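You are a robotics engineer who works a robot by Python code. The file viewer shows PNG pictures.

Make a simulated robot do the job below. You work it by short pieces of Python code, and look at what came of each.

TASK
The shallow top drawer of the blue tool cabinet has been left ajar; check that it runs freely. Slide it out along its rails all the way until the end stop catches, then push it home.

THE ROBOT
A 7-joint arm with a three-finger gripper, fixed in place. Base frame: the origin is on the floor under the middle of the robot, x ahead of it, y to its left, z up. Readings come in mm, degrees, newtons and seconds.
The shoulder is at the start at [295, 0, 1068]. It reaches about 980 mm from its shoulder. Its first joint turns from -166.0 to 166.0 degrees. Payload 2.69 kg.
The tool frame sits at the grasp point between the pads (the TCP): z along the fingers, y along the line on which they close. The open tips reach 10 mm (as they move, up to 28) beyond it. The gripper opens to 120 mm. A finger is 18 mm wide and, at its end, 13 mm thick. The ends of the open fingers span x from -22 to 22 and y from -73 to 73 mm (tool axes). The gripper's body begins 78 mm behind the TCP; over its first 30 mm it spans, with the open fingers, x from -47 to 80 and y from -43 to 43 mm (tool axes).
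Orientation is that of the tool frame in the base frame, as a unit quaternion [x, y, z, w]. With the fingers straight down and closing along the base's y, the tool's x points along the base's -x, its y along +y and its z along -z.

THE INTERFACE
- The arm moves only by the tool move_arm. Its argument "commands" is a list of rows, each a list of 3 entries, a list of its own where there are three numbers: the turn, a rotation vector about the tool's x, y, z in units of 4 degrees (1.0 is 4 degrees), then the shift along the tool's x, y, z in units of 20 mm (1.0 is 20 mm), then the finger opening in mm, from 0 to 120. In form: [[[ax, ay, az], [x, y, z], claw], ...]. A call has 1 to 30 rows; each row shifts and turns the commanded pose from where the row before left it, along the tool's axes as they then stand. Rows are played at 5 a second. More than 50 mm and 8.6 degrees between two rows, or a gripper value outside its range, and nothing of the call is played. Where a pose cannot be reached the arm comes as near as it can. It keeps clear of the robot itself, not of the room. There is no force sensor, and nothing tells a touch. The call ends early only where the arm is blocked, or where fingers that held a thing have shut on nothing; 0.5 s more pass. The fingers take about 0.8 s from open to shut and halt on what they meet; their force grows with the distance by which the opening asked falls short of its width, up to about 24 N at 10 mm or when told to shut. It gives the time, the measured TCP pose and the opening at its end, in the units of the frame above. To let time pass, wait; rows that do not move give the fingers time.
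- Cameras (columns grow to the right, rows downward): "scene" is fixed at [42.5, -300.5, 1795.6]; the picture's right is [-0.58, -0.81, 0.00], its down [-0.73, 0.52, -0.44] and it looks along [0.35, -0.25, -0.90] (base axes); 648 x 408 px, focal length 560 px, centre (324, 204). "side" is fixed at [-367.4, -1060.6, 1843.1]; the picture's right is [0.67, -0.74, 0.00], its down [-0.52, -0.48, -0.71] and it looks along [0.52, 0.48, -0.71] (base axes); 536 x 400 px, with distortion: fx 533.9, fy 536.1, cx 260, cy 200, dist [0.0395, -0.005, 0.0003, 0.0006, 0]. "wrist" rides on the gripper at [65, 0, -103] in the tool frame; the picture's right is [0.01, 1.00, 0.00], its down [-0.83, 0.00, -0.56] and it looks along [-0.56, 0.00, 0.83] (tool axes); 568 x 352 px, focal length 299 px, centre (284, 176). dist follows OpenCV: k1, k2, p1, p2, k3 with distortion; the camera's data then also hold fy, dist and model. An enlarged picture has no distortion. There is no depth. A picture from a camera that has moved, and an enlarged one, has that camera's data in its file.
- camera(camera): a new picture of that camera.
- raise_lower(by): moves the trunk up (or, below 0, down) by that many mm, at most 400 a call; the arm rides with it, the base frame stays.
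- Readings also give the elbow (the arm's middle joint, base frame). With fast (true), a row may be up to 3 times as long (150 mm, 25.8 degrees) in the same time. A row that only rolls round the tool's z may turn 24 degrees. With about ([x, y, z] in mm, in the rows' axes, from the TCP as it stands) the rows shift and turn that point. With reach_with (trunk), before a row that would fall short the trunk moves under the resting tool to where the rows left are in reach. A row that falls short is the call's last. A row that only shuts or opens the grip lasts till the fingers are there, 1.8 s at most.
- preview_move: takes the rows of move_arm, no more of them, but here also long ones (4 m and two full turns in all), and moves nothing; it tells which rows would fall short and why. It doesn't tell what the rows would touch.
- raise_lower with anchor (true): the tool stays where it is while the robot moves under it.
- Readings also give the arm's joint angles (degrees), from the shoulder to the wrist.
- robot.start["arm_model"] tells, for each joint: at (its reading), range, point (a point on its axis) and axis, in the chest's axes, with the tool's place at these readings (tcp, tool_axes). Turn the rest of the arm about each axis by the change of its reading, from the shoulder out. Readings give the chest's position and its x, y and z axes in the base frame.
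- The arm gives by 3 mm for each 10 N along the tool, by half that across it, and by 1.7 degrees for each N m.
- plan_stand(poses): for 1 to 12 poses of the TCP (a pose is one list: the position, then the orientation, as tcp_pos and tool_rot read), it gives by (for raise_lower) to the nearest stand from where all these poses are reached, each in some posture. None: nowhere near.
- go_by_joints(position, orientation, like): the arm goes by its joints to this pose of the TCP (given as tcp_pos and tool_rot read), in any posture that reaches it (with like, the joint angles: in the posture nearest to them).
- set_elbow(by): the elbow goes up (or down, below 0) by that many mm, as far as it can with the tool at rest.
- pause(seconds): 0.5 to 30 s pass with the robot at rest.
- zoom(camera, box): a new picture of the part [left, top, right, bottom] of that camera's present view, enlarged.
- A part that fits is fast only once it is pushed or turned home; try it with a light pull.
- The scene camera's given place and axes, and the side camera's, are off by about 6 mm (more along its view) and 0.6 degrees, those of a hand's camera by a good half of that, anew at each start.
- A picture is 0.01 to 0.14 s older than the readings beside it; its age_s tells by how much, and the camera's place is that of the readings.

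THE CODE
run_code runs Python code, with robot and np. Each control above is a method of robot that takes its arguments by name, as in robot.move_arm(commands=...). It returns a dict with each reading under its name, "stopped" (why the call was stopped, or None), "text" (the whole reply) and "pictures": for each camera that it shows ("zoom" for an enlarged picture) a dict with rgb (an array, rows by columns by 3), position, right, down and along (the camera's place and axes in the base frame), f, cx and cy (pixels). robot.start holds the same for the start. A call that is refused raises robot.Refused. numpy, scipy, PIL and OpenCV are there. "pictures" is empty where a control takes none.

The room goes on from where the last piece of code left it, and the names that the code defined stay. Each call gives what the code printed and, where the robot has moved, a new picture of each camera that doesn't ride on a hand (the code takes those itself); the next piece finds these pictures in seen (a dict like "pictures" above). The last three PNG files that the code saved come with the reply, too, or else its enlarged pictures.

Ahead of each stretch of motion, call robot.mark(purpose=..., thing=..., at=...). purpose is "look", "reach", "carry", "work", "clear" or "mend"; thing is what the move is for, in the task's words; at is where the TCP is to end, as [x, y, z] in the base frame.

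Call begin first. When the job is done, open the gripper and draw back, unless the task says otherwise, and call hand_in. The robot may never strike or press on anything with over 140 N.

Request:
begin()

```text
The code runs in /workdir/runs/start0.
clock: 0.0
tcp_pos: [-75.2, -484.7, 1052.6]
tool_rot: [0.0, 1.0, 0.001, 0.0]
gripper_width: 120.2
joint angles: [127.0, 37.0, -0.9, 70.6, 0.5, 72.3, -127.9]
elbow: [134.6, -212.6, 1358.5]
trunk travel left (down, up): [-365.0, 221.0]
chest position: [295.2, -0.9, 1066.8]
chest axes: [[1.0, 0.0004, -0.0003], [-0.0004, 1.0, 0.0007], [0.0003, -0.0007, 1.0]]
at 0 s; pictures: scene, side
```

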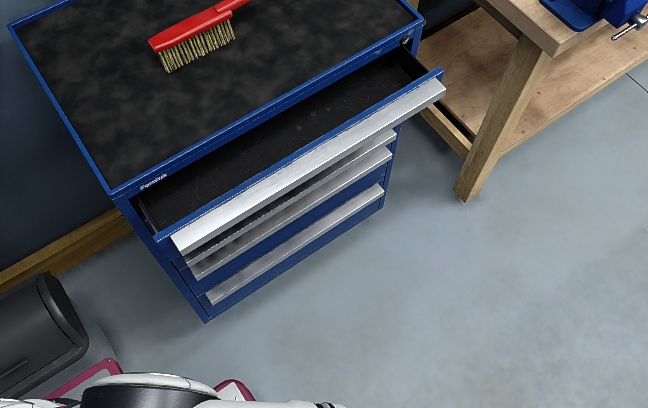

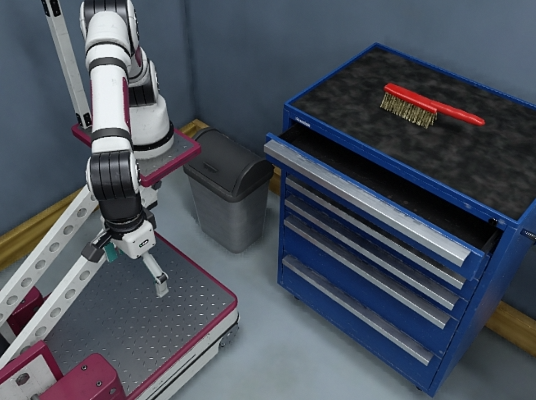

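```python
from PIL import Image
import json
print({k:v for k,v in robot.start.items() if k not in('pictures',)})
for k,p in robot.start['pictures'].items():
    print(k,{a:b for a,b in p.items() if a!='rgb'})
def sv(p,n,s=1):
    im=Image.fromarray(np.asarray(p['rgb']).astype('uint8'))
    if s!=1: im=im.resize((int(im.width*s),int(im.height*s)),Image.LANCZOS)
    im.save(n)
z1=robot.zoom(camera='scene',box=[110,170,260,290])['pictures']['zoom']
z2=robot.zoom(camera='side',box=[245,95,365,195])['pictures']['zoom']
z3=robot.zoom(camera='side',box=[416,200,536,300])['pictures']['zoom']
for z in (z1,z2,z3): print(z['rgb'].shape,{a:b for a,b in z.items() if a!='rgb'})
```

```text
{'stopped': None, 'text': 'clock: 0.0\ntcp_pos: [-75.2, -484.7, 1052.6]\ntool_rot: [0.0, 1.0, 0.001, 0.0]\ngripper_width: 120.2\njoint angles: [127.0, 37.0, -0.9, 70.6, 0.5, 72.3, -127.9]\nelbow: [134.6, -212.6, 1358.5]\ntrunk travel left (down, up): [-365.0, 221.0]\nchest position: [295.2, -0.9, 1066.8]\nchest axes: [[1.0, 0.0004, -0.0003], [-0.0004, 1.0, 0.0007], [0.0003, -0.0007, 1.0]]', 'clock': 0.0, 'tcp_pos': [-75.2, -484.7, 1052.6], 'tool_rot': [0.0, 1.0, 0.001, 0.0], 'gripper_width': 120.2, 'joint angles': [127.0, 37.0, -0.9, 70.6, 0.5, 72.3, -127.9], 'elbow': [134.6, -212.6, 1358.5], 'trunk travel left (down, up)': [-365.0, 221.0], 'chest position': [295.2, -0.9, 1066.8], 'chest axes': [[1.0, 0.0004, -0.0003], [-0.0004, 1.0, 0.0007], [0.0003, -0.0007, 1.0]], 'arm_model': {'at': [127.03, 37.03, -0.87, 70.65, 0.55, 72.32, -127.92], 'range': [[-164.0, 164.0], [-84.0, 118.0], [-147.0, 147.0], [2.0, 147.0], [-164.0, 164.0], [-115.0, 115.0], [-172.0, 172.0]], 'point': [[-0.3, 0.7, -156.5], [-0.3, 0.8, 1.3], [-43.0, -55.7, 95.3], [-161.7, -211.7, 291.3], [-233.7, -304.9, 294.3], [-372.1, -482.8,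 222.6], [-372.1, -482.8, 152.6]], 'axis': [[0.0003, -0.0007, -1.0], [0.7983, -0.6023, 0.0007], [-0.363, -0.4802, 0.7986], [0.7909, -0.6119, -0.0085], [-0.5852, -0.7521, -0.3032], [0.7891, -0.6142, 0.0007], [0.0003, -0.0007, -1.0]], 'slides': [False, False, False, False, False, False, False], 'tcp': [-372.0, -482.9, -12.8], 'tool_axes': [[-1.0, -0.0003, -0.0003], [-0.0003, 1.0, -0.0007], [0.0003, -0.0007, -1.0]]}}
scene {'position': array([  42.5, -300.5, 1795.6]), 'right': array([-0.5818, -0.8133,  0.    ]), 'down': array([-0.7322,  0.5237, -0.4355]), 'along': array([ 0.3542, -0.2534, -0.9002]), 'f': 560.5, 'cx': 324.0, 'cy': 204.0, 'age_s': 0.089}
wrist {'position': array([-141.7, -484.5, 1155. ]), 'right': array([-4.9e-03,  1.0e+00, -2.0e-04]), 'down': array([0.8314, 0.0042, 0.5556]), 'along': array([ 0.5556,  0.0026, -0.8314]), 'f': 298.6, 'cx': 284.0, 'cy': 176.0, 'age_s': 0.083}
side {'position': array([ -367.4, -1060.6,  1843.1]), 'right': array([ 0.6742, -0.7386,  0.    ]), 'down': array([-0.523 , -0.4774, -0.7061]), 'along': array([ 0.5215,  0.476 , -0.7081]), 'f': 533.9, 'cx': 260.0, 'cy': 200.0, 'fy': 536.1, 'dist': array([ 0.0395, -0.005 ,  0.0003,  0.0006,  0.    ]), 'model': 'radial', 'age_s': 0.085}
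(408, 648, 3) {'position': array([  42.5, -300.5, 1795.6]), 'right': array([-0.5818, -0.8133,  0.    ]), 'down': array([-0.7322,  0.5237, -0.4355]), 'along': array([ 0.3542, -0.2534, -0.9002]), 'f': 1905.7, 'cx': 796.6, 'cy': 115.6, 'age_s': 0.089}
(396, 536, 3) {'position': array([ -367.4, -1060.6,  1843.1]), 'right': array([ 0.6742, -0.7386,  0.    ]), 'down': array([-0.523 , -0.4774, -0.7061]), 'along': array([ 0.5215,  0.476 , -0.7081]), 'f': 2122.9, 'cx': 89.4, 'cy': 415.3, 'age_s': 0.085}
(396, 536, 3) {'position': array([ -367.4, -1060.6,  1843.1]), 'right': array([ 0.6742, -0.7386,  0.    ]), 'down': array([-0.523 , -0.4774, -0.7061]), 'along': array([ 0.5215,  0.476 , -0.7081]), 'f': 2129.8, 'cx': -556.4, 'cy': 0.2, 'age_s': 0.085}
at 0 s; pictures: 002_zoom.png, 003_zoom.png, 004_zoom.png
```

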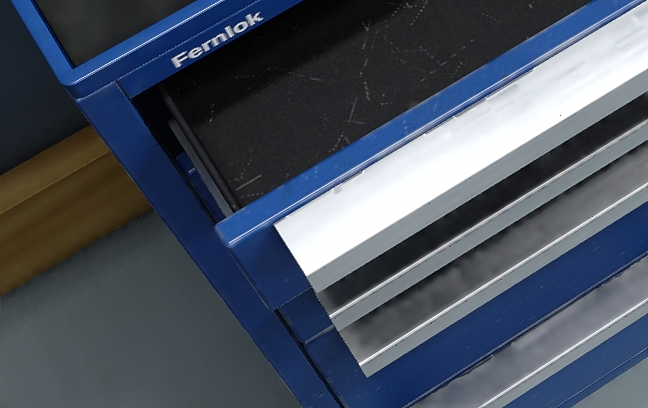

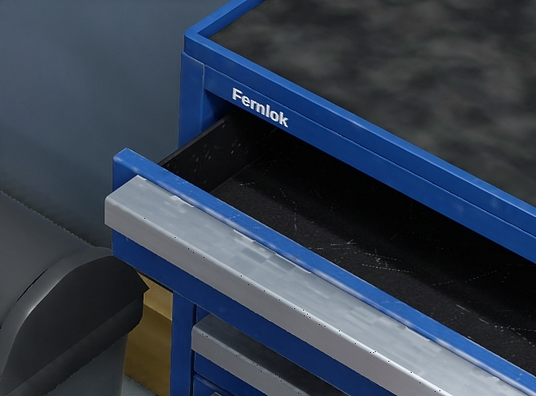

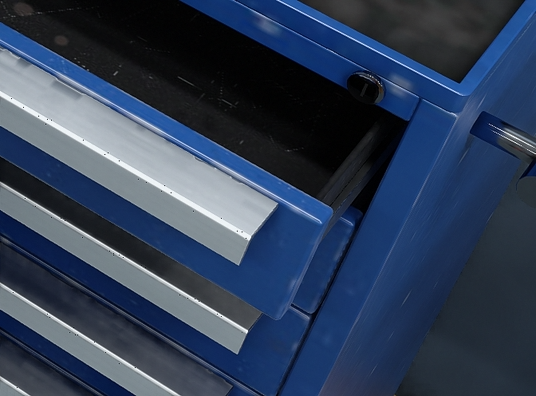

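```python
z4=robot.zoom(camera='scene',box=[370,10,490,130])['pictures']['zoom']
z5=robot.zoom(camera='side',box=[320,25,440,115])['pictures']['zoom']
w0=robot.camera(camera='wrist')['pictures']['wrist']
sv(z4,'a.png',1.5);sv(z5,'b.png');sv(w0,'c.png',1.5)
for z in (z4,z5): print(z['rgb'].shape,{a:b for a,b in z.items() if a!='rgb'})
```

```text
(408, 648, 3) {'position': array([  42.5, -300.5, 1795.6]), 'right': array([-0.5818, -0.8133,  0.    ]), 'down': array([-0.7322,  0.5237, -0.4355]), 'along': array([ 0.3542, -0.2534, -0.9002]), 'f': 1905.7, 'cx': -36.4, 'cy': 659.6, 'age_s': 0.089}
(396, 536, 3) {'position': array([ -367.4, -1060.6,  1843.1]), 'right': array([ 0.6742, -0.7386,  0.    ]), 'down': array([-0.523 , -0.4774, -0.7061]), 'along': array([ 0.5215,  0.476 , -0.7081]), 'f': 2364.9, 'cx': -260.8, 'cy': 768.4, 'age_s': 0.085}
at 0 s; pictures: a.png, b.png, c.png
```

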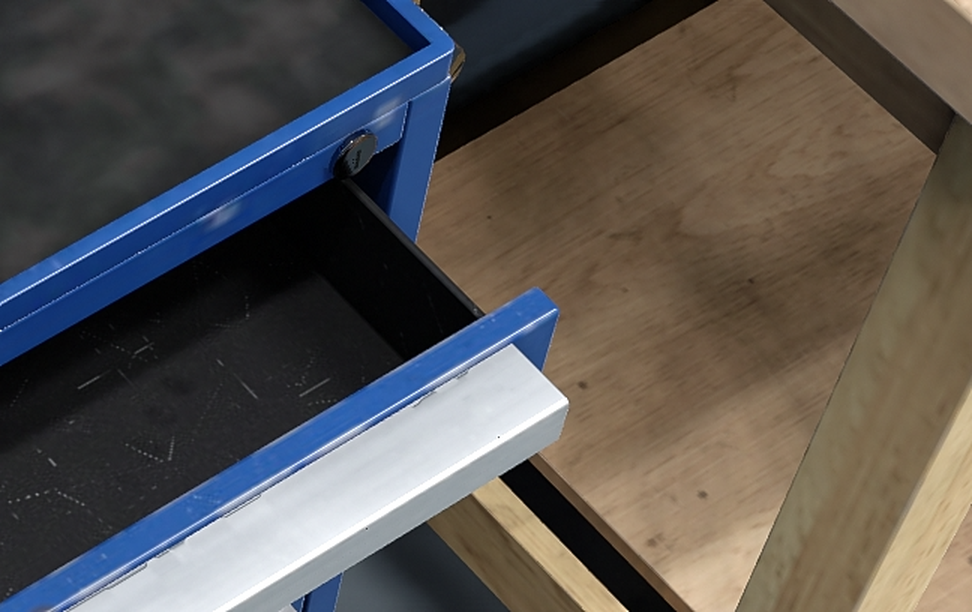

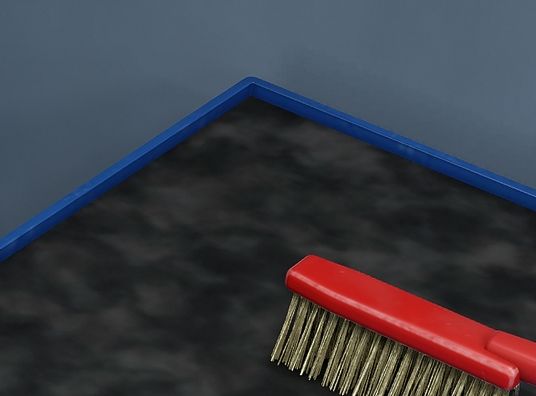

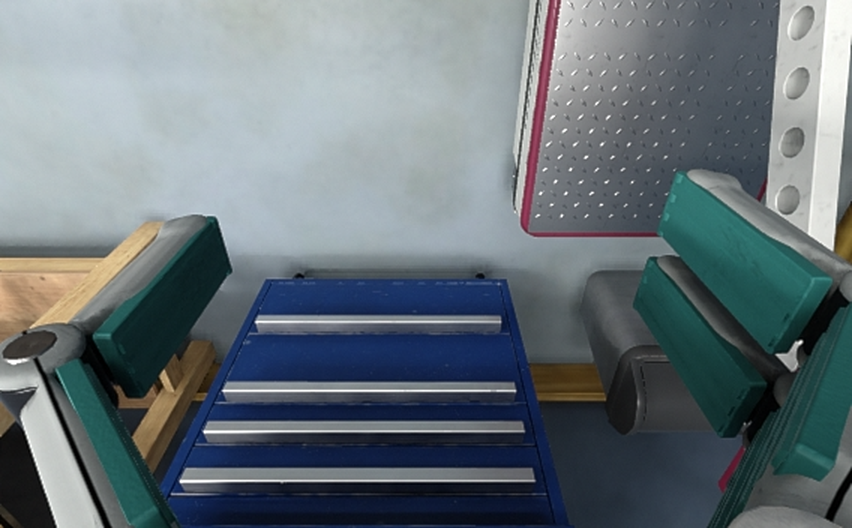

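```python
import cv2
from scipy.spatial.transform import Rotation as Rot
np.set_printoptions(precision=1,suppress=True)
def ray(p,u,v):
    if 'dist' in p and p.get('dist') is not None:
        K=np.array([[p['f'],0,p['cx']],[0,p.get('fy',p['f']),p['cy']],[0,0,1.]])
        x,y=cv2.undistortPoints(np.array([[[u,v]]],float),K,np.array(p['dist']))[0,0]
    else: x,y=(u-p['cx'])/p['f'],(v-p['cy'])/p['f']
    d=np.array(p['along'])+x*np.array(p['right'])+y*np.array(p['down'])
    return np.array(p['position'],float),d/np.linalg.norm(d)
def tri(*obs):
    A=np.zeros((3,3));b=np.zeros(3);rs=[ray(*o) for o in obs]
    for o,d in rs:
        M=np.eye(3)-np.outer(d,d);A+=M;b+=M@o
    X=np.linalg.solve(A,b)
    return X,[round(float(np.linalg.norm(np.cross(X-o,d))),1) for o,d in rs]
def proj(p,X):
    d=np.array(X,float)-p['position'];z=d@p['along']
    return np.array([p['cx']+p['f']*(d@p['right'])/z,p['cy']+p.get('fy',p['f'])*(d@p['down'])/z])
def onpl(p,u,v,ax,val):
    o,d=ray(p,u,v);return o+d*(val-o[ax])/d[ax]
pts={
'cab top L front':((z1,68,86),(z2,186,35)),
'front L top outer':((z1,228,244),(z2,113,159)),
'front L top inner':((z1,215,226),(z2,127,148)),
'front L bottom':((z1,270,311),(z2,113,254)),
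'pull L root':((z1,274,224),(z2,138,176)),
'pull L outer top':((z1,307,277),(z2,105,199)),
'pull L lip bottom':((z1,316,293),(z2,105,224)),
'pull2 L outer top':((z1,330,317),(z2,192,327)),
'pull2 L lip bottom':((z1,338,331),(z2,192,349)),
'cab top R front':((z4,455/1.5,43/1.5),(z3,466,96)),
'front R top outer':((z4,558/1.5,309/1.5),(z3,324,223)),
'front R top inner':((z4,537/1.5,287/1.5),(z3,333,208)),
'pull R root':((z4,512/1.5,344/1.5),(z3,278,203)),
'pull R outer top':((z4,568/1.5,401/1.5),(z3,249,238)),
'pull R lip bottom':((z4,560/1.5,438/1.5),(z3,239,265)),
'lock':((z4,358/1.5,153/1.5),(z3,364,89)),
}
P={}
for k,o in pts.items():
    P[k],e=tri(*o);print(k,P[k],e)
zt=P['cab top L front'][2]
print('back L',onpl(z5,251,77,2,zt),onpl(z2,186,35,2,zt), onpl(robot.start['pictures']['scene'],8,25,2,zt),onpl(z1,68,86,2,zt))
print(tri((z5,251,77),(robot.start['pictures']['scene'],8,25)))
```

```text
cab top L front [ 603.5 -257.6  958.2] [9.0, 9.0]
front L top outer [ 501.5 -280.6  919.4] [7.8, 7.8]
front L top inner [ 514.5 -280.6  920.5] [9.1, 9.1]
front L bottom [ 501.4 -279.2  830.5] [9.8, 9.8]
pull L root [ 499.3 -304.8  918. ] [8.7, 8.7]
pull L outer top [ 465.  -304.6  918.2] [9.0, 9.0]
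pull L lip bottom [ 465.6 -304.1  895.4] [9.1, 9.1]
pull2 L outer top [ 532.  -312.1  748.4] [26.6, 26.6]
pull2 L lip bottom [ 532.4 -311.9  725.2] [27.2, 27.2]
cab top R front [ 596.7 -939.2  962.3] [10.0, 10.0]
front R top outer [ 496.7 -915.3  921.7] [11.1, 11.1]
front R top inner [ 508.6 -914.4  923.4] [11.0, 11.0]
pull R root [ 494.1 -889.9  921. ] [10.7, 10.7]
pull R outer top [ 461.2 -889.7  920.6] [10.5, 10.5]
pull R lip bottom [ 460.2 -890.5  898.3] [10.7, 10.7]
lock [ 591.1 -890.3  937.1] [9.6, 9.6]
back L [1079.6 -256.7  958.2] [ 615.3 -257.4  958.2] [1050.4 -258.8  958.2] [ 593.7 -254.2  958.2]
(array([1061.2, -261.3,  959.9]), [8.7, 8.7])
at 0 s; pictures: none, as the robot has not moved
```

```python
am=robot.start['arm_model']
Q0=np.array(am['at']);RG=np.array(am['range']);PT=np.array(am['point']);AX=np.array(am['axis'])
CH=np.array(robot.start['chest position'])
def fk(q,ch=None,allp=False):
    ch=CH if ch is None else ch
    R=np.eye(3);t=np.zeros(3);ps=[]
    for i in range(7):
        ps.append(R@PT[i]+t+ch)
        Ri=Rot.from_rotvec(AX[i]/np.linalg.norm(AX[i])*np.radians(q[i]-Q0[i])).as_matrix()
        t=t+R@(PT[i]-Ri@PT[i]);R=R@Ri
    p=R@np.array(am['tcp'])+t+ch;Rt=R@np.array(am['tool_axes']).T
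    return (p,Rt,ps) if allp else (p,Rt)
from scipy.optimize import least_squares
def ik(p,R,q0,ch=None,w=0.01):
    def f(q):
        a,b=fk(q,ch)
        return np.r_[a-p,300*Rot.from_matrix(b@R.T).as_rotvec(),w*(q-q0)]
    s=least_squares(f,np.clip(q0,RG[:,0]+.1,RG[:,1]-.1),bounds=(RG[:,0],RG[:,1]))
    return s.x,np.linalg.norm(s.fun[:6])
def Rh(yaw,up=1,pitch=0):
    z=np.array([1.,0,0]);y=np.array([0,0,up*1.]);R=np.c_[np.cross(y,z),y,z]
    return Rot.from_euler('z',yaw,degrees=True).as_matrix()@Rot.from_euler('y',pitch,degrees=True).as_matrix()@R
for up in (1,-1):
  for yaw in (0,-15,-25):
    for y in (-597,-520):
        q=Q0.copy();out=[]
        for x in (400,480,300,200,150,570):
            q,e=ik(np.array([x,y,908.]),Rh(yaw,up),q)
            out.append((x,round(e,1),q.round(0).tolist()))
        print(up,yaw,y,[(o[0],o[1]) for o in out]);print('    ',out[1][2],out[4][2])
wz=robot.zoom(camera='wrist',box=[100,170,400,352])['pictures']['zoom']
sz=robot.zoom(camera='side',box=[90,210,210,310])['pictures']['zoom']
sz2=robot.zoom(camera='side',box=[255,150,375,300])['pictures']['zoom']
sv(wz,'a.png',2);sv(sz,'b.png',2);sv(sz2,'c.png',2)
```

```text
1 0 -597 [(400, np.float64(0.0)), (480, np.float64(0.0)), (300, np.float64(0.0)), (200, np.float64(0.0)), (150, np.float64(0.0)), (570, np.float64(0.0))]
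     [112.0, 72.0, 28.0, 79.0, 65.0, 75.0, -53.0] [128.0, 86.0, 19.0, 38.0, 54.0, 111.0, -34.0]
1 0 -520 [(400, np.float64(0.0)), (480, np.float64(0.0)), (300, np.float64(0.0)), (200, np.float64(0.0)), (150, np.float64(0.0)), (570, np.float64(0.0))]
     [114.0, 66.0, 26.0, 98.0, 69.0, 73.0, -65.0] [133.0, 74.0, 13.0, 66.0, 52.0, 106.0, -50.0]
1 -15 -597 [(400, np.float64(0.0)), (480, np.float64(0.0)), (300, np.float64(0.0)), (200, np.float64(0.0)), (150, np.float64(0.0)), (570, np.float64(0.0))]
     [117.0, 69.0, 32.0, 94.0, 79.0, 62.0, -67.0] [134.0, 76.0, 19.0, 63.0, 60.0, 94.0, -45.0]
1 -15 -520 [(400, np.float64(0.0)), (480, np.float64(0.0)), (300, np.float64(0.0)), (200, np.float64(0.0)), (150, np.float64(0.0)), (570, np.float64(0.0))]
     [119.0, 64.0, 30.0, 110.0, 85.0, 64.0, -80.0] [138.0, 68.0, 13.0, 81.0, 60.0, 94.0, -57.0]
1 -25 -597 [(400, np.float64(0.0)), (480, np.float64(0.0)), (300, np.float64(0.0)), (200, np.float64(0.0)), (150, np.float64(0.0)), (570, np.float64(0.0))]
     [119.0, 68.0, 35.0, 103.0, 93.0, 57.0, -80.0] [136.0, 71.0, 18.0, 75.0, 68.0, 85.0, -52.0]
1 -25 -520 [(400, np.float64(0.0)), (480, np.float64(0.0)), (300, np.float64(0.0)), (200, np.float64(0.0)), (150, np.float64(0.0)), (570, np.float64(0.0))]
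     [120.0, 63.0, 31.0, 118.0, 100.0, 63.0, -92.0] [139.0, 65.0, 12.0, 91.0, 68.0, 88.0, -63.0]
-1 0 -597 [(400, np.float64(5.2)), (480, np.float64(2.8)), (300, np.float64(8.2)), (200, np.float64(10.5)), (150, np.float64(10.6)), (570, np.float64(0.5))]
     [132.0, 118.0, 103.0, 80.0, -34.0, 58.0, -172.0] [133.0, 118.0, 147.0, 39.0, -59.0, 112.0, -172.0]
-1 0 -520 [(400, np.float64(1.3)), (480, np.float64(0.0)), (300, np.float64(5.0)), (200, np.float64(8.1)), (150, np.float64(9.2)), (570, np.float64(0.0))]
     [143.0, 118.0, 93.0, 98.0, -33.0, 49.0, -171.0] [156.0, 118.0, 112.0, 67.0, -34.0, 97.0, -172.0]
-1 -15 -597 [(400, np.float64(0.0)), (480, np.float64(0.0)), (300, np.float64(2.3)), (200, np.float64(6.7)), (150, np.float64(8.7)), (570, np.float64(0.0))]
     [141.0, 117.0, 94.0, 94.0, -35.0, 34.0, -170.0] [153.0, 118.0, 114.0, 64.0, -38.0, 82.0, -172.0]
-1 -15 -520 [(400, np.float64(0.0)), (480, np.float64(0.0)), (300, np.float64(6.5)), (200, np.float64(19.1)), (150, np.float64(17.1)), (570, np.float64(0.0))]
     [150.0, 115.0, 85.0, 110.0, -34.0, 25.0, -170.0] [164.0, 118.0, 105.0, 77.0, -33.0, 80.0, -172.0]
-1 -25 -597 [(400, np.float64(0.0)), (480, np.float64(0.0)), (300, np.float64(0.0)), (200, np.float64(2.4)), (150, np.float64(5.0)), (570, np.float64(0.0))]
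     [144.0, 114.0, 87.0, 103.0, -33.0, 16.0, -170.0] [161.0, 118.0, 105.0, 76.0, -35.0, 66.0, -172.0]
-1 -25 -520 [(400, np.float64(0.0)), (480, np.float64(0.0)), (300, np.float64(34.4)), (200, np.float64(50.0)), (150, np.float64(48.1)), (570, np.float64(0.0))]
     [152.0, 112.0, 79.0, 118.0, -33.0, 8.0, -171.0] [164.0, 118.0, 105.0, 78.0, -34.0, 73.0, -172.0]
at 0 s; pictures: a.png, b.png, c.png
```

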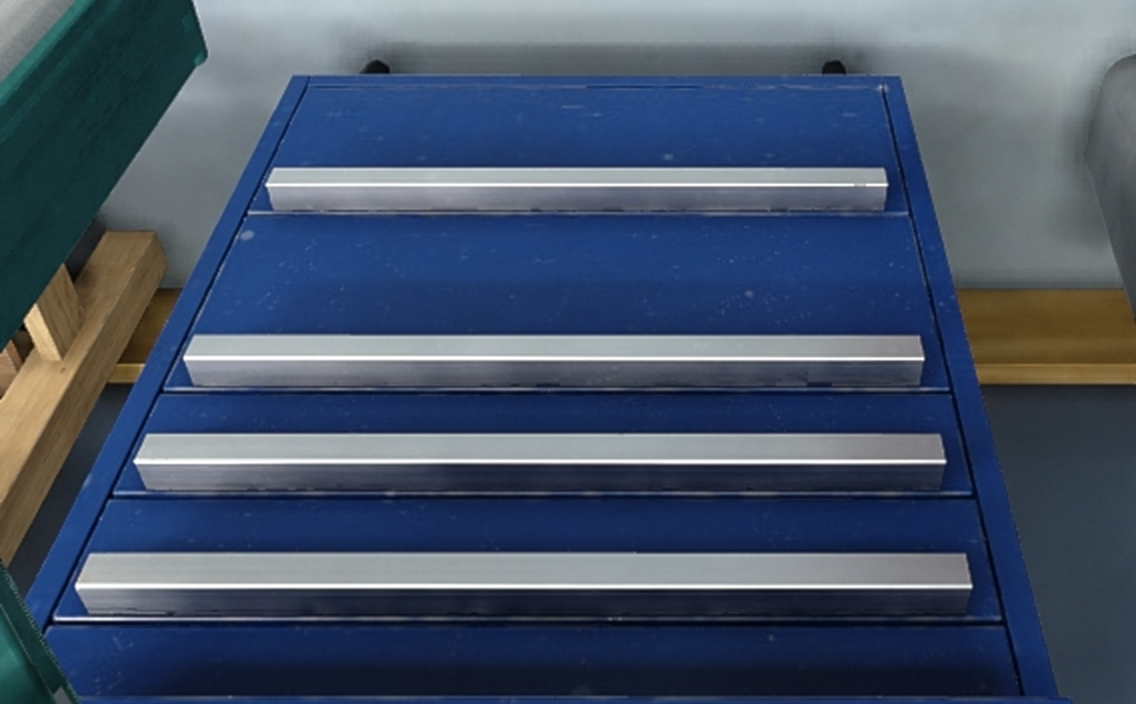

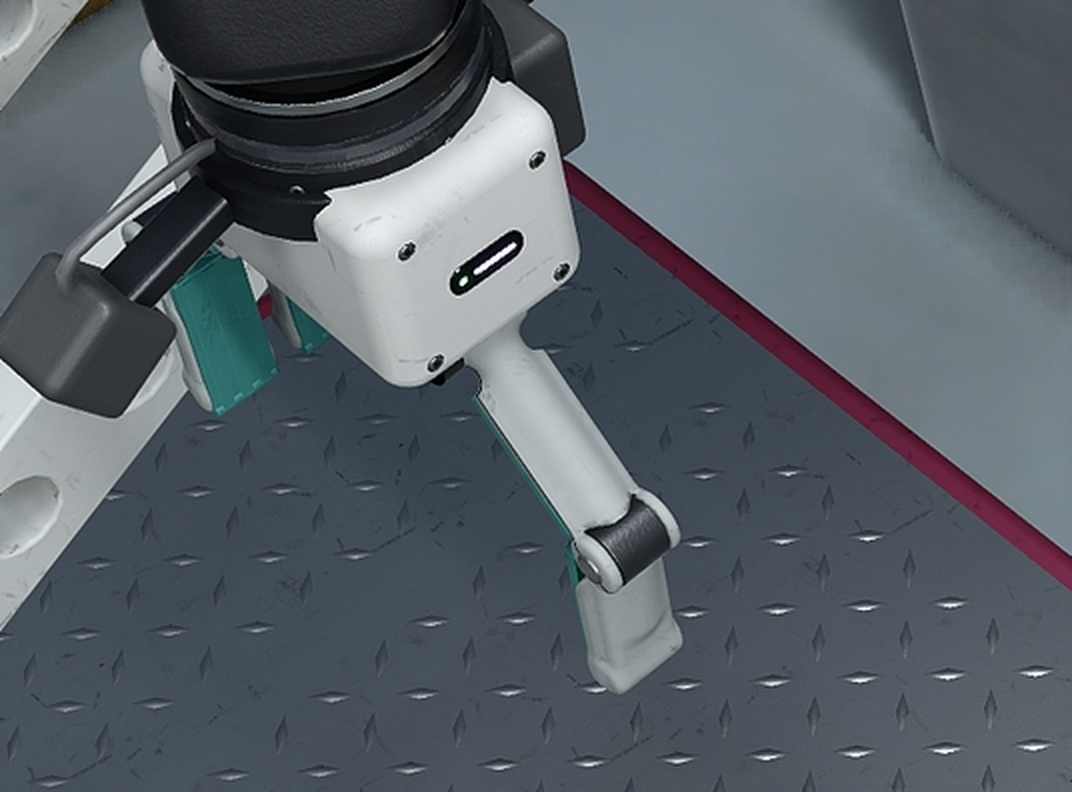

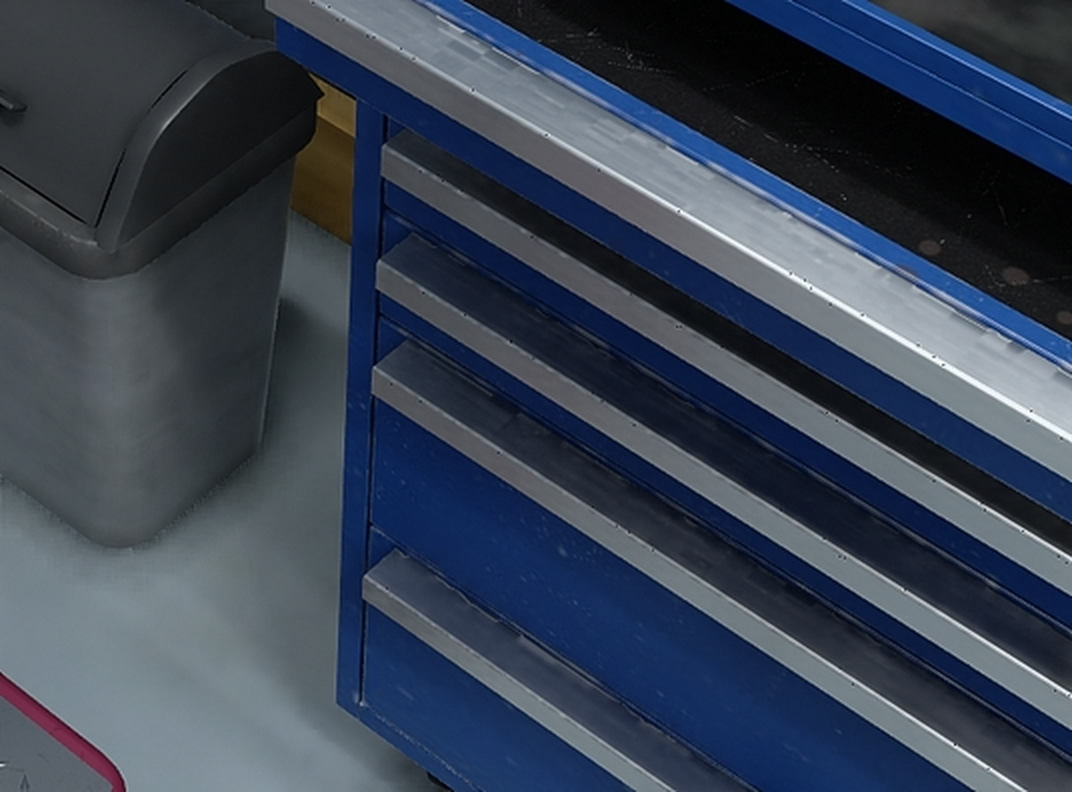

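```python
obs={k:list(v) for k,v in pts.items() if not k.startswith('pull2')}
obs['p2L']=[(wz,971/2,587/2),(sz2,383/2,147/2)]
obs['p2Lb']=[(wz,966/2,553/2),(sz2,383/2,176/2)]
obs['p2R']=[(wz,76/2,585/2),(z3,247,331)]
obs['p2Rb']=[(wz,92/2,552/2),(z3,237,354)]
obs['p3L']=[(wz,945/2,462/2),(sz2,378/2,261/2),(z1,330,317)]
obs['p4L']=[(wz,924/2,358/2),(sz2,373/2,367/2),(z1,360,366)]
obs['p5L']=[(wz,888/2,185/2),(sz2,364/2,576/2)]
obs['botL']=[(wz,900/2,76/2),(sz2,337/2,703/2),(robot.start['pictures']['scene'],205,323)]
def cid(p):
    if abs(p['position'][2]-1795.6)<1: return 0
    if abs(p['position'][2]-1843.1)<1: return 1
    return 2
def corr(p,c):
    c=c[cid(p)];B=np.c_[p['right'],p['down'],p['along']]
    B2=B@Rot.from_rotvec(np.radians(c[3:])).as_matrix()
    q=dict(p);q['position']=p['position']+B@c[:3];q['right'],q['down'],q['along']=B2.T
    return q
def ba(obs):
    ks=list(obs);X0=np.array([tri(*obs[k])[0] for k in ks])
    sg=np.array([[4,4,7,.4,.4,.4]]*2+[[2,2,4,.25,.25,.25]])
    def f(x):
        c=x[:18].reshape(3,6);X=x[18:].reshape(-1,3);r=[(c/sg).ravel()]
        for k,Xi in zip(ks,X):
            for p,u,v in obs[k]: r.append((proj(corr(p,c),Xi)-[u,v])/1.2)
        D=dict(zip(ks,X))
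        for a,b in (('pull L outer top','pull R outer top'),('cab top L front','cab top R front'),('p2L','p2R')): r.append([(D[a][2]-D[b][2])/.7])
        for a in ('p3L','p4L','p5L'): r.append((D[a]-D['p2L'])[:2]/.7)
        return np.concatenate(r)
    s=least_squares(f,np.r_[np.zeros(18),X0.ravel()],loss='soft_l1')
    return s.x[:18].reshape(3,6),dict(zip(ks,s.x[18:].reshape(-1,3))),s
C,D,s=ba(obs)
print(np.array2string(C,precision=2),s.cost)
for k in D: print(k,D[k])
def path_rows(p0,R0,poses,claws):
    rows=[];p=np.array(p0,float);R=R0
    for (pn,Rn),c in zip(poses,claws):
        rows.append([(np.degrees(Rot.from_matrix(R.T@Rn).as_rotvec())/4).tolist(),(R.T@(pn-p)/20).tolist(),float(c)])
        p,R=np.array(pn,float),Rn
    return rows
def line(p0,R0,p1,R1,n,c0,c1,ease=True):
    t=np.arange(1,n+1)/n
    if ease: t=.5*t+.5*(3*t**2-2*t**3)
    rv=Rot.from_matrix(R0.T@R1).as_rotvec();p0=np.array(p0,float);p1=np.array(p1,float)
    return [(p0+(p1-p0)*a,R0@Rot.from_rotvec(rv*a).as_matrix()) for a in t],[c0+(c1-c0)*a for a in t]
p0=np.array(robot.start['tcp_pos']);R0=Rot.from_quat(robot.start['tool_rot']).as_matrix()
for y in (-590,-565):
    po,cl=line(p0,R0,[385,y,910],Rh(0),20,120,65)
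    rows=path_rows(p0,R0,po,cl)
    ex=[[[0,0,0],[0,0,d/20],65] for d in (85,-100,-100,-50,-50,-50,-30)]
    print(robot.preview_move(commands=rows+ex)['text'])
```

```text
[[-0.   -3.58  0.58  0.46 -0.07 -0.47]
 [-3.38 -0.27  0.3   0.06 -0.31 -0.07]
 [-0.16 -0.26  0.67  0.   -0.08  0.03]] 7.91490797691214
cab top L front [ 594.6 -258.   970.8]
front L top outer [ 495.5 -281.5  931.1]
front L top inner [ 507.7 -281.1  932.6]
front L bottom [ 494.9 -280.1  843.4]
pull L root [ 493.  -305.2  929.9]
pull L outer top [ 459.3 -305.1  929.6]
pull L lip bottom [ 459.8 -304.7  907.3]
cab top R front [ 596.9 -933.1  970.9]
front R top outer [ 497.4 -910.2  930.5]
front R top inner [ 509.2 -909.3  932.2]
pull R root [ 494.5 -885.   929.9]
pull R outer top [ 461.6 -884.9  929.6]
pull R lip bottom [ 460.7 -885.8  907.4]
lock [ 590.6 -884.5  946.2]
p2L [ 559.9 -304.7  743. ]
p2Lb [ 562.5 -303.4  717.8]
p2R [ 562.1 -884.6  742.9]
p2Rb [ 561.3 -884.8  719.6]
p3L [ 560.  -304.7  650.4]
p4L [ 559.7 -304.5  556.5]
p5L [ 559.8 -304.6  351.8]
botL [ 593.3 -257.   131.2]
would fall short: row 27 (row 27: joint 6 at its end (1 is at the shoulder); short by 17.0 mm and 0.0 degrees; the last pose is in reach with the trunk moved by 100.0 mm; with reach_with the robot looks for a place from which the rows are in reach)
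every row is in reach
at 0 s; pictures: scene, side
```

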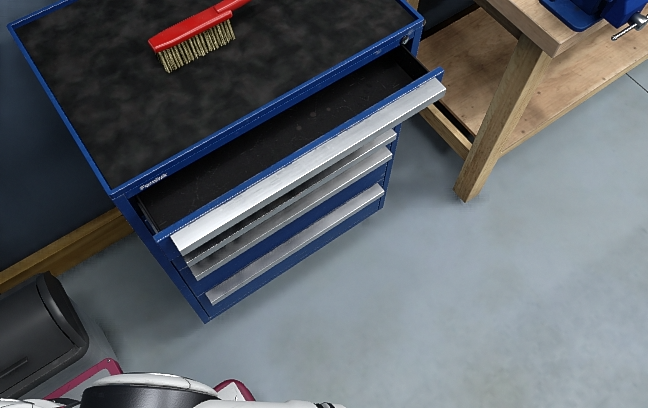

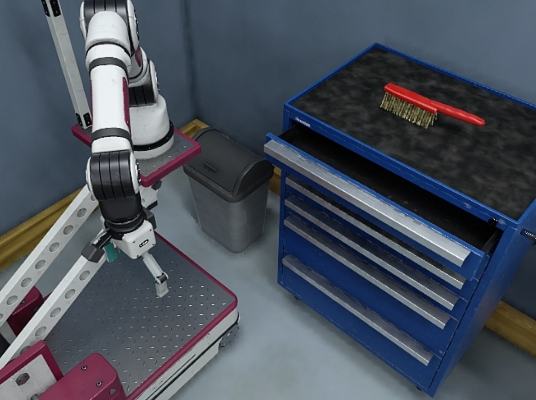

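```python
sd=corr(robot.start['pictures']['side'],C)
print('chest plate corners',onpl(sd,145,180,2,900),onpl(sd,199,146,2,900))
GY,GZ=-568,918.5
po,cl=line(p0,R0,[395,GY,GZ],Rh(0),18,120,65)
rows=path_rows(p0,R0,po,cl)
print(max(np.linalg.norm(r[0])*4 for r in rows),max(np.linalg.norm(r[1])*20 for r in rows))
robot.mark(purpose='reach',thing='top drawer of the blue tool cabinet',at=[395,GY,GZ])
r=robot.move_arm(commands=rows);print(r['text'])
w1=robot.camera(camera='wrist')['pictures']['wrist'];sv(w1,'a.png',2)
```

```text
chest plate corners [ 174. -148.  900.] [ 362.5 -149.5  900. ]
8.30817566863342 34.35895928468765
clock: 4.8
tcp_pos: [394.6, -568.8, 920.7]
tool_rot: [0.499, 0.502, 0.499, 0.5]
gripper_width: 64.0
joint angles: [112.9, 65.9, 14.6, 84.0, 68.6, 87.7, -57.1]
elbow: [160.7, -348.3, 1194.3]
joints allow a turn about the tool's z of: [230.0, -180.0]
trunk travel left (down, up): [-365.0, 221.0]
chest position: [295.4, -1.3, 1066.7]
chest axes: [[1.0, 0.0, -0.0005], [0.0, 1.0, 0.0011], [0.0005, -0.0011, 1.0]]
at 5 s; pictures: scene, side, a.png
```

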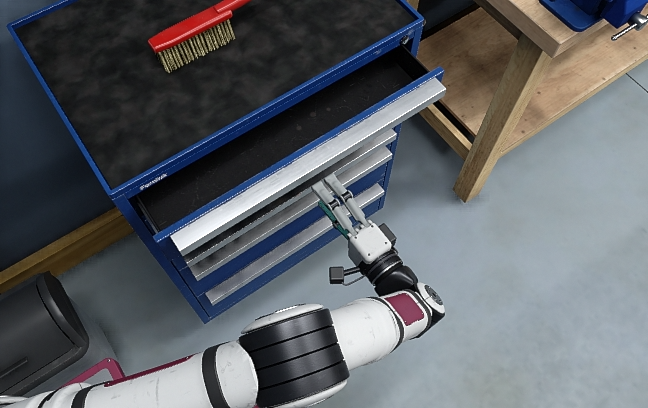

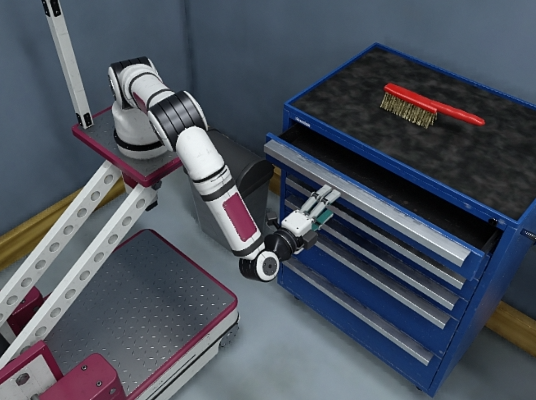

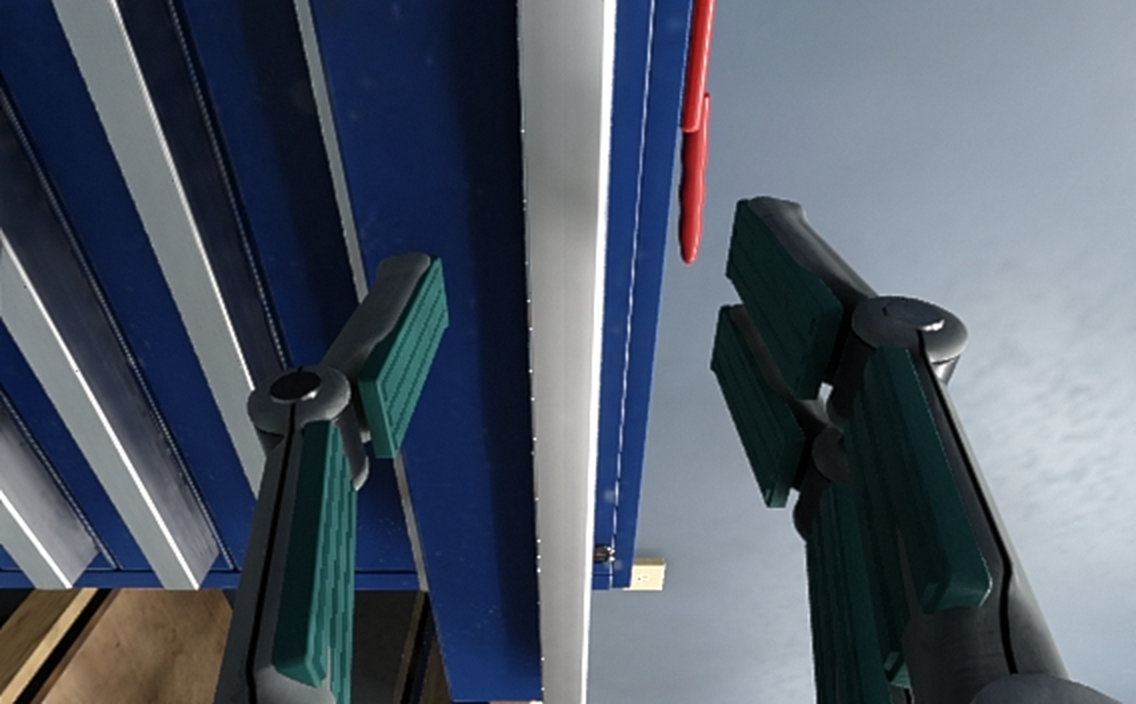

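```python
print({a:b for a,b in w1.items() if a!='rgb'})
obs['front R bottom']=[(w1,451/2,700/2),(z3,279,321)]
obs['lock'].append((w1,603/2,554/2))
obs['cab top R front'].append((w1,629/2,587/2))
obs['p2R'].append((w1,197/2,588/2));obs['p2Rb'].append((w1,164/2,588/2))
C,D,s=ba(obs)
print(np.array2string(C,precision=2),s.cost)
for k in D: print(k,D[k])
wc=corr(w1,C)
for uv in ((519,10),(613,10),(529,300),(604,300),(541,650),(590,650)):
    print(uv,onpl(wc,uv[0]/2,uv[1]/2,0,461))
ty=r['tcp_pos'][1]
for uv,dy in (((441,258),9),((449,322),-9),((740,201),22),((726,270),4),((722,307),-4),((711,365),-22),((380,378),9),((842,312),22)):
    print(uv,onpl(wc,uv[0]/2,uv[1]/2,1,ty+dy)-r['tcp_pos'])
```

```text
{'position': array([ 290.7, -504. ,  920.5]), 'right': array([0., 0., 1.]), 'down': array([-0.6, -0.8,  0. ]), 'along': array([ 0.8, -0.6,  0. ]), 'f': 298.6, 'cx': 284.0, 'cy': 176.0, 'age_s': 0.091}
[[ 1.32 -1.54  2.58  0.34 -0.05 -0.39]
 [-7.71 -2.37  6.09 -0.06 -0.29  0.08]
 [ 0.03 -0.59  2.99  0.1   0.04  0.11]] 109.20251467427808
cab top L front [ 589.1 -258.3  971.6]
front L top outer [ 490.6 -281.5  931.9]
front L top inner [ 502.7 -281.1  933.4]
front L bottom [ 489.9 -279.9  844.6]
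pull L root [ 488.  -305.   930.8]
pull L outer top [ 454.4 -304.9  930.8]
pull L lip bottom [ 455.  -304.4  908.4]
cab top R front [ 589.8 -929.1  971.7]
front R top outer [ 490.9 -906.2  931.7]
front R top inner [ 502.6 -905.3  933.4]
pull R root [ 488.  -881.1  931.1]
pull R outer top [ 455.4 -881.   930.8]
pull R lip bottom [ 454.4 -881.9  908.8]
lock [ 583.3 -880.5  948. ]
p2L [ 554.7 -304.   742.8]
p2Lb [ 557.  -303.2  718.8]
p2R [ 556.4 -880.5  742.5]
p2Rb [ 556.5 -880.7  718.1]
p3L [ 554.8 -304.1  651.4]
p4L [ 554.6 -303.9  557.8]
p5L [ 554.7 -303.8  354.1]
botL [ 587.5 -255.9  134.2]
front R bottom [ 489.2 -906.5  845.9]
(519, 10) [ 461.  -516.2  908.7]
(613, 10) [ 461.  -516.   931.7]
(529, 300) [ 461.  -596.4  908.9]
(604, 300) [ 461.  -596.3  932.8]
(541, 650) [ 461.  -796.   909.3]
(590, 650) [ 461.  -795.8  934. ]
(441, 258) [ 17.8   9.  -27.2]
(449, 322) [ 21.1  -9.  -27.8]
(740, 201) [18.2 22.  35.5]
(726, 270) [23.3  4.  36.5]
(722, 307) [20.3 -4.  36.2]
(711, 365) [ 22.6 -22.   36.6]
(380, 378) [-26.3   9.  -28.8]
(842, 312) [-27.6  22.   38.9]
at 5 s; pictures: none, as the robot has not moved
```

```python
for k in obs:
    print(k,[(cid(p),(proj(corr(p,C),D[k])-[u,v]).round(1).tolist()) for p,u,v in obs[k]])
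g1=robot.zoom(camera='scene',box=[285,155,395,235])['pictures']['zoom']
g2=robot.zoom(camera='side',box=[280,170,370,237])['pictures']['zoom']
sv(g1,'a.png',2);sv(g2,'b.png',2)
```

```text
cab top L front [(0, [0.1, -0.6]), (1, [-1.0, 0.0])]
front L top outer [(0, [0.1, 1.3]), (1, [2.3, -0.8])]
front L top inner [(0, [-0.0, -0.3]), (1, [-0.3, 0.2])]
front L bottom [(0, [-0.0, -0.4]), (1, [-0.5, 0.3])]
pull L root [(0, [0.0, 0.4]), (1, [0.5, -0.3])]
pull L outer top [(0, [0.0, 0.0]), (1, [0.1, -0.0])]
pull L lip bottom [(0, [0.0, 0.1]), (1, [0.2, -0.1])]
cab top R front [(0, [-0.0, 0.8]), (1, [0.5, -0.6]), (2, [-0.9, 0.3])]
front R top outer [(0, [-0.1, -1.1]), (1, [-0.7, 0.6])]
front R top inner [(0, [-0.1, -0.8]), (1, [-0.5, 0.4])]
pull R root [(0, [-0.0, -0.3]), (1, [-0.2, 0.2])]
pull R outer top [(0, [-0.0, 0.0]), (1, [0.0, -0.0])]
pull R lip bottom [(0, [-0.0, -0.1]), (1, [-0.1, 0.0])]
lock [(0, [0.2, 1.0]), (1, [0.6, -1.8]), (2, [-1.3, 0.7])]
p2L [(2, [0.8, -0.6]), (1, [-0.1, 0.5])]
p2Lb [(2, [-0.0, -0.0]), (1, [-0.0, -0.0])]
p2R [(2, [-0.5, 0.6]), (1, [-0.5, 0.7]), (2, [58.5, -1.2])]
p2Rb [(2, [-0.2, -0.6]), (1, [-0.2, 0.5]), (2, [57.9, -1.3])]
p3L [(2, [0.5, 0.3]), (1, [0.2, 0.2]), (0, [-0.0, 0.3])]
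p4L [(2, [0.1, 0.1]), (1, [0.2, 0.8]), (0, [-0.2, -0.5])]
p5L [(2, [-0.4, -0.1]), (1, [0.5, -0.1])]
botL [(2, [-0.3, -0.0]), (1, [0.1, -0.2]), (0, [-0.1, 0.6])]
front R bottom [(2, [-2.0, 1.4]), (1, [0.2, -0.8])]
at 5 s; pictures: a.png, b.png
```

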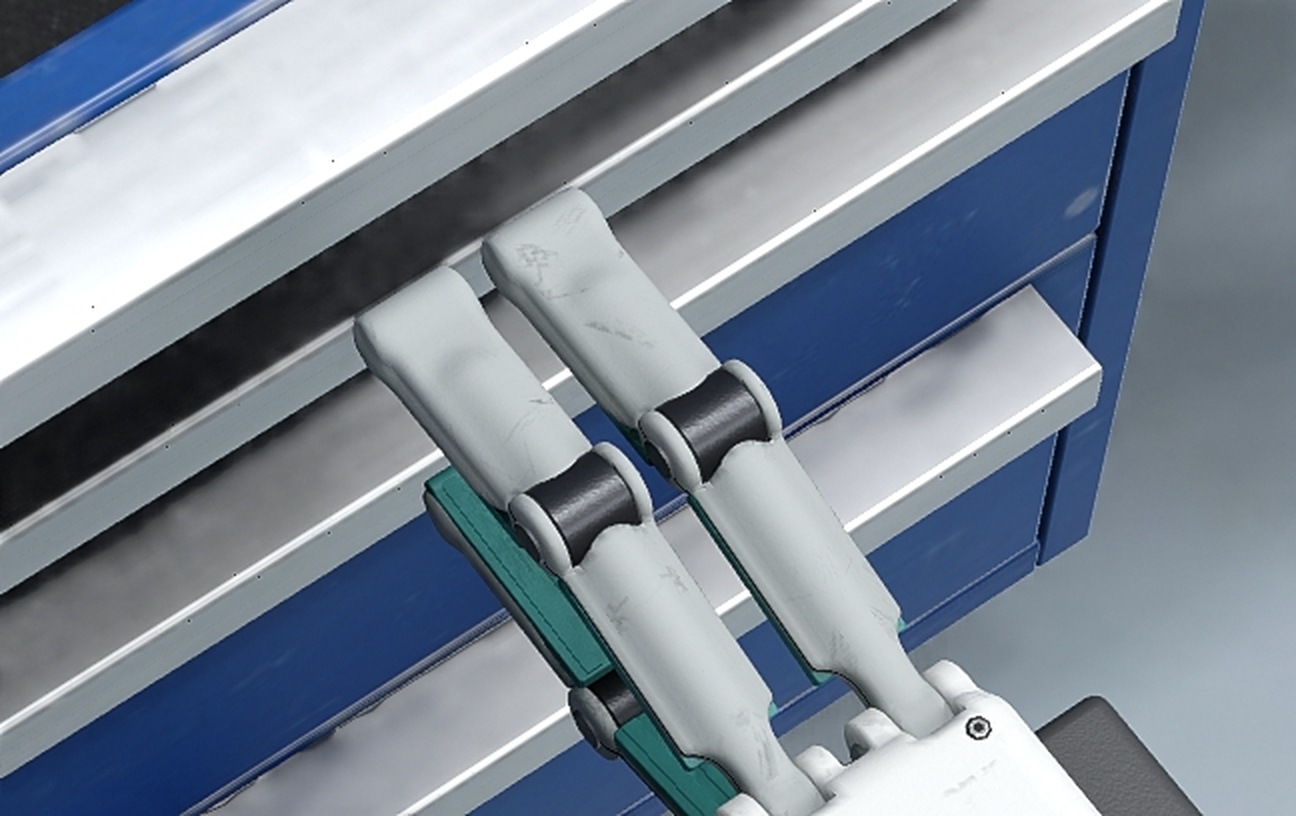

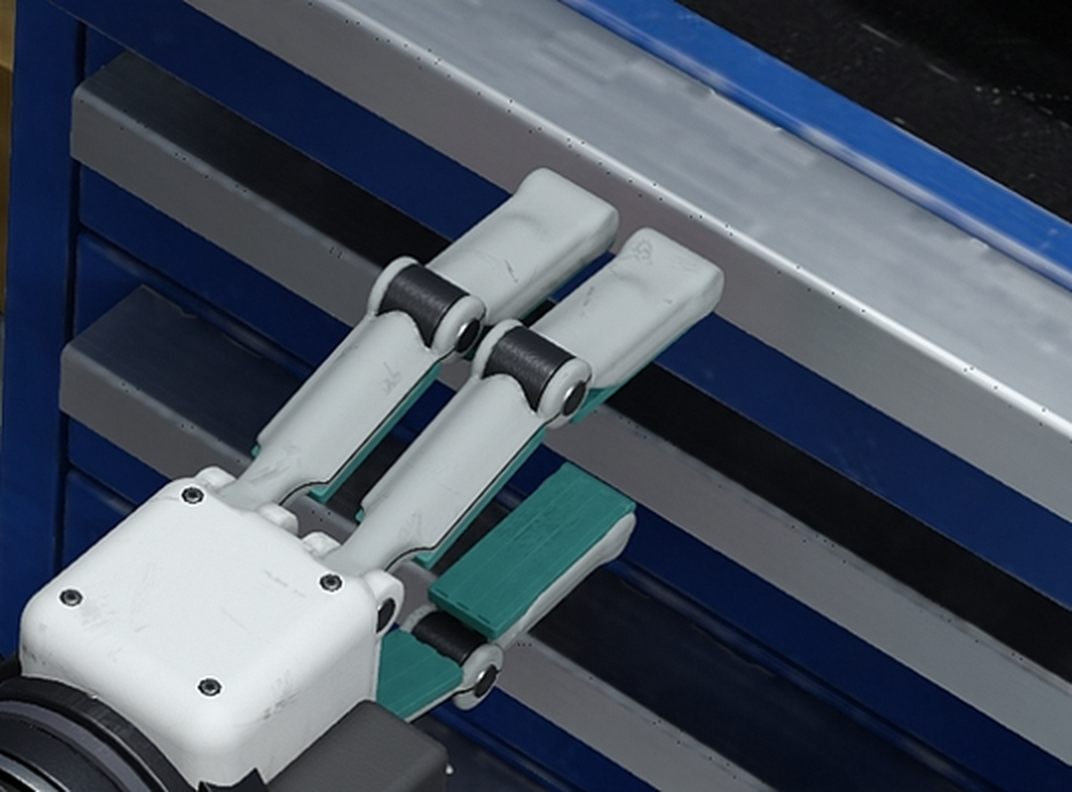

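```python
obs['p2R'].pop();obs['p2Rb'].pop()
obs['p3R']=[(w1,197/2,588/2),(wz,134/2,461/2)]
obs['thumb+']=[(w1,441/2,258/2),(g1,426/2,483/2),(g2,568/2,463/2)]
obs['thumb-']=[(w1,449/2,322/2),(g2,636/2,503/2)]
obs['thumb root+']=[(w1,380/2,378/2),(g1,584/2,679/2),(g2,428/2,590/2)]
C,D,s=ba(obs)
print(np.array2string(C,precision=2),s.cost)
for k in D: print(k,D[k])
print(r['tcp_pos'])
```

```text
[[ 2.26 -4.24  0.69  0.39  0.04 -0.49]
 [-2.09  0.34 -1.38 -0.02 -0.35 -0.02]
 [-0.74 -2.06 -1.28  0.03 -0.21  0.1 ]] 10.797183859695746
cab top L front [ 591.2 -261.3  971.4]
front L top outer [ 492.3 -284.7  931.8]
front L top inner [ 504.5 -284.3  933.2]
front L bottom [ 491.5 -283.4  844.3]
pull L root [ 489.9 -308.4  930.6]
pull L outer top [ 456.1 -308.3  930.5]
pull L lip bottom [ 456.7 -307.9  908. ]
cab top R front [ 593.5 -935.5  971.5]
front R top outer [ 494.  -912.6  931.5]
front R top inner [ 505.7 -911.6  933.1]
pull R root [ 491.  -887.3  930.9]
pull R outer top [ 458.3 -887.3  930.5]
pull R lip bottom [ 457.3 -888.2  908.4]
lock [ 587.1 -886.8  947.2]
p2L [ 555.8 -308.   744.1]
p2Lb [ 559.3 -306.3  718.3]
p2R [ 558.2 -887.   744. ]
p2Rb [ 557.6 -887.2  720.6]
p3L [ 555.9 -308.1  651.7]
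p4L [ 555.7 -307.9  557.9]
p5L [ 555.8 -307.9  353.3]
botL [ 587.7 -261.1  134.8]
front R bottom [ 492.6 -912.9  844.2]
p3R [ 557.8 -888.2  650.5]
thumb+ [ 415.5 -558.5  890.7]
thumb- [ 415.8 -576.1  890.8]
thumb root+ [ 368.9 -559.   889.3]
[394.6, -568.8, 920.7]
at 5 s; pictures: none, as the robot has not moved
```

```python
robot.mark(purpose='reach',thing='pull of the top drawer',at=[462,GY,919])
rows=[[[0,0,0],[0,dz/20,d/20],c] for d,dz,c in ((16,-.5,62),(22,-.5,56),(19,-.5,50),(10,0,44))]+[[[0,0,0],[0,0,0],0]]
r=robot.move_arm(commands=rows);print(r['text'])
w2=robot.camera(camera='wrist')['pictures']['wrist'];sv(w2,'a.png',2)
g2=robot.zoom(camera='side',box=[300,155,390,222])['pictures']['zoom'];sv(g2,'b.png',2)
rg=r
```

```text
clock: 6.7
tcp_pos: [462.2, -567.3, 916.5]
tool_rot: [0.5, 0.501, 0.5, 0.499]
gripper_width: 23.1
joint angles: [108.4, 65.7, 17.1, 87.0, 72.4, 82.1, -59.0]
elbow: [186.6, -356.9, 1195.2]
joints allow a turn about the tool's z of: [230.0, -180.0]
trunk travel left (down, up): [-365.0, 221.0]
chest position: [296.2, -1.2, 1066.1]
chest axes: [[1.0, 0.0001, -0.0008], [-0.0001, 1.0, 0.0015], [0.0008, -0.0015, 1.0]]
at 7 s; pictures: scene, side, a.png, b.png
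```

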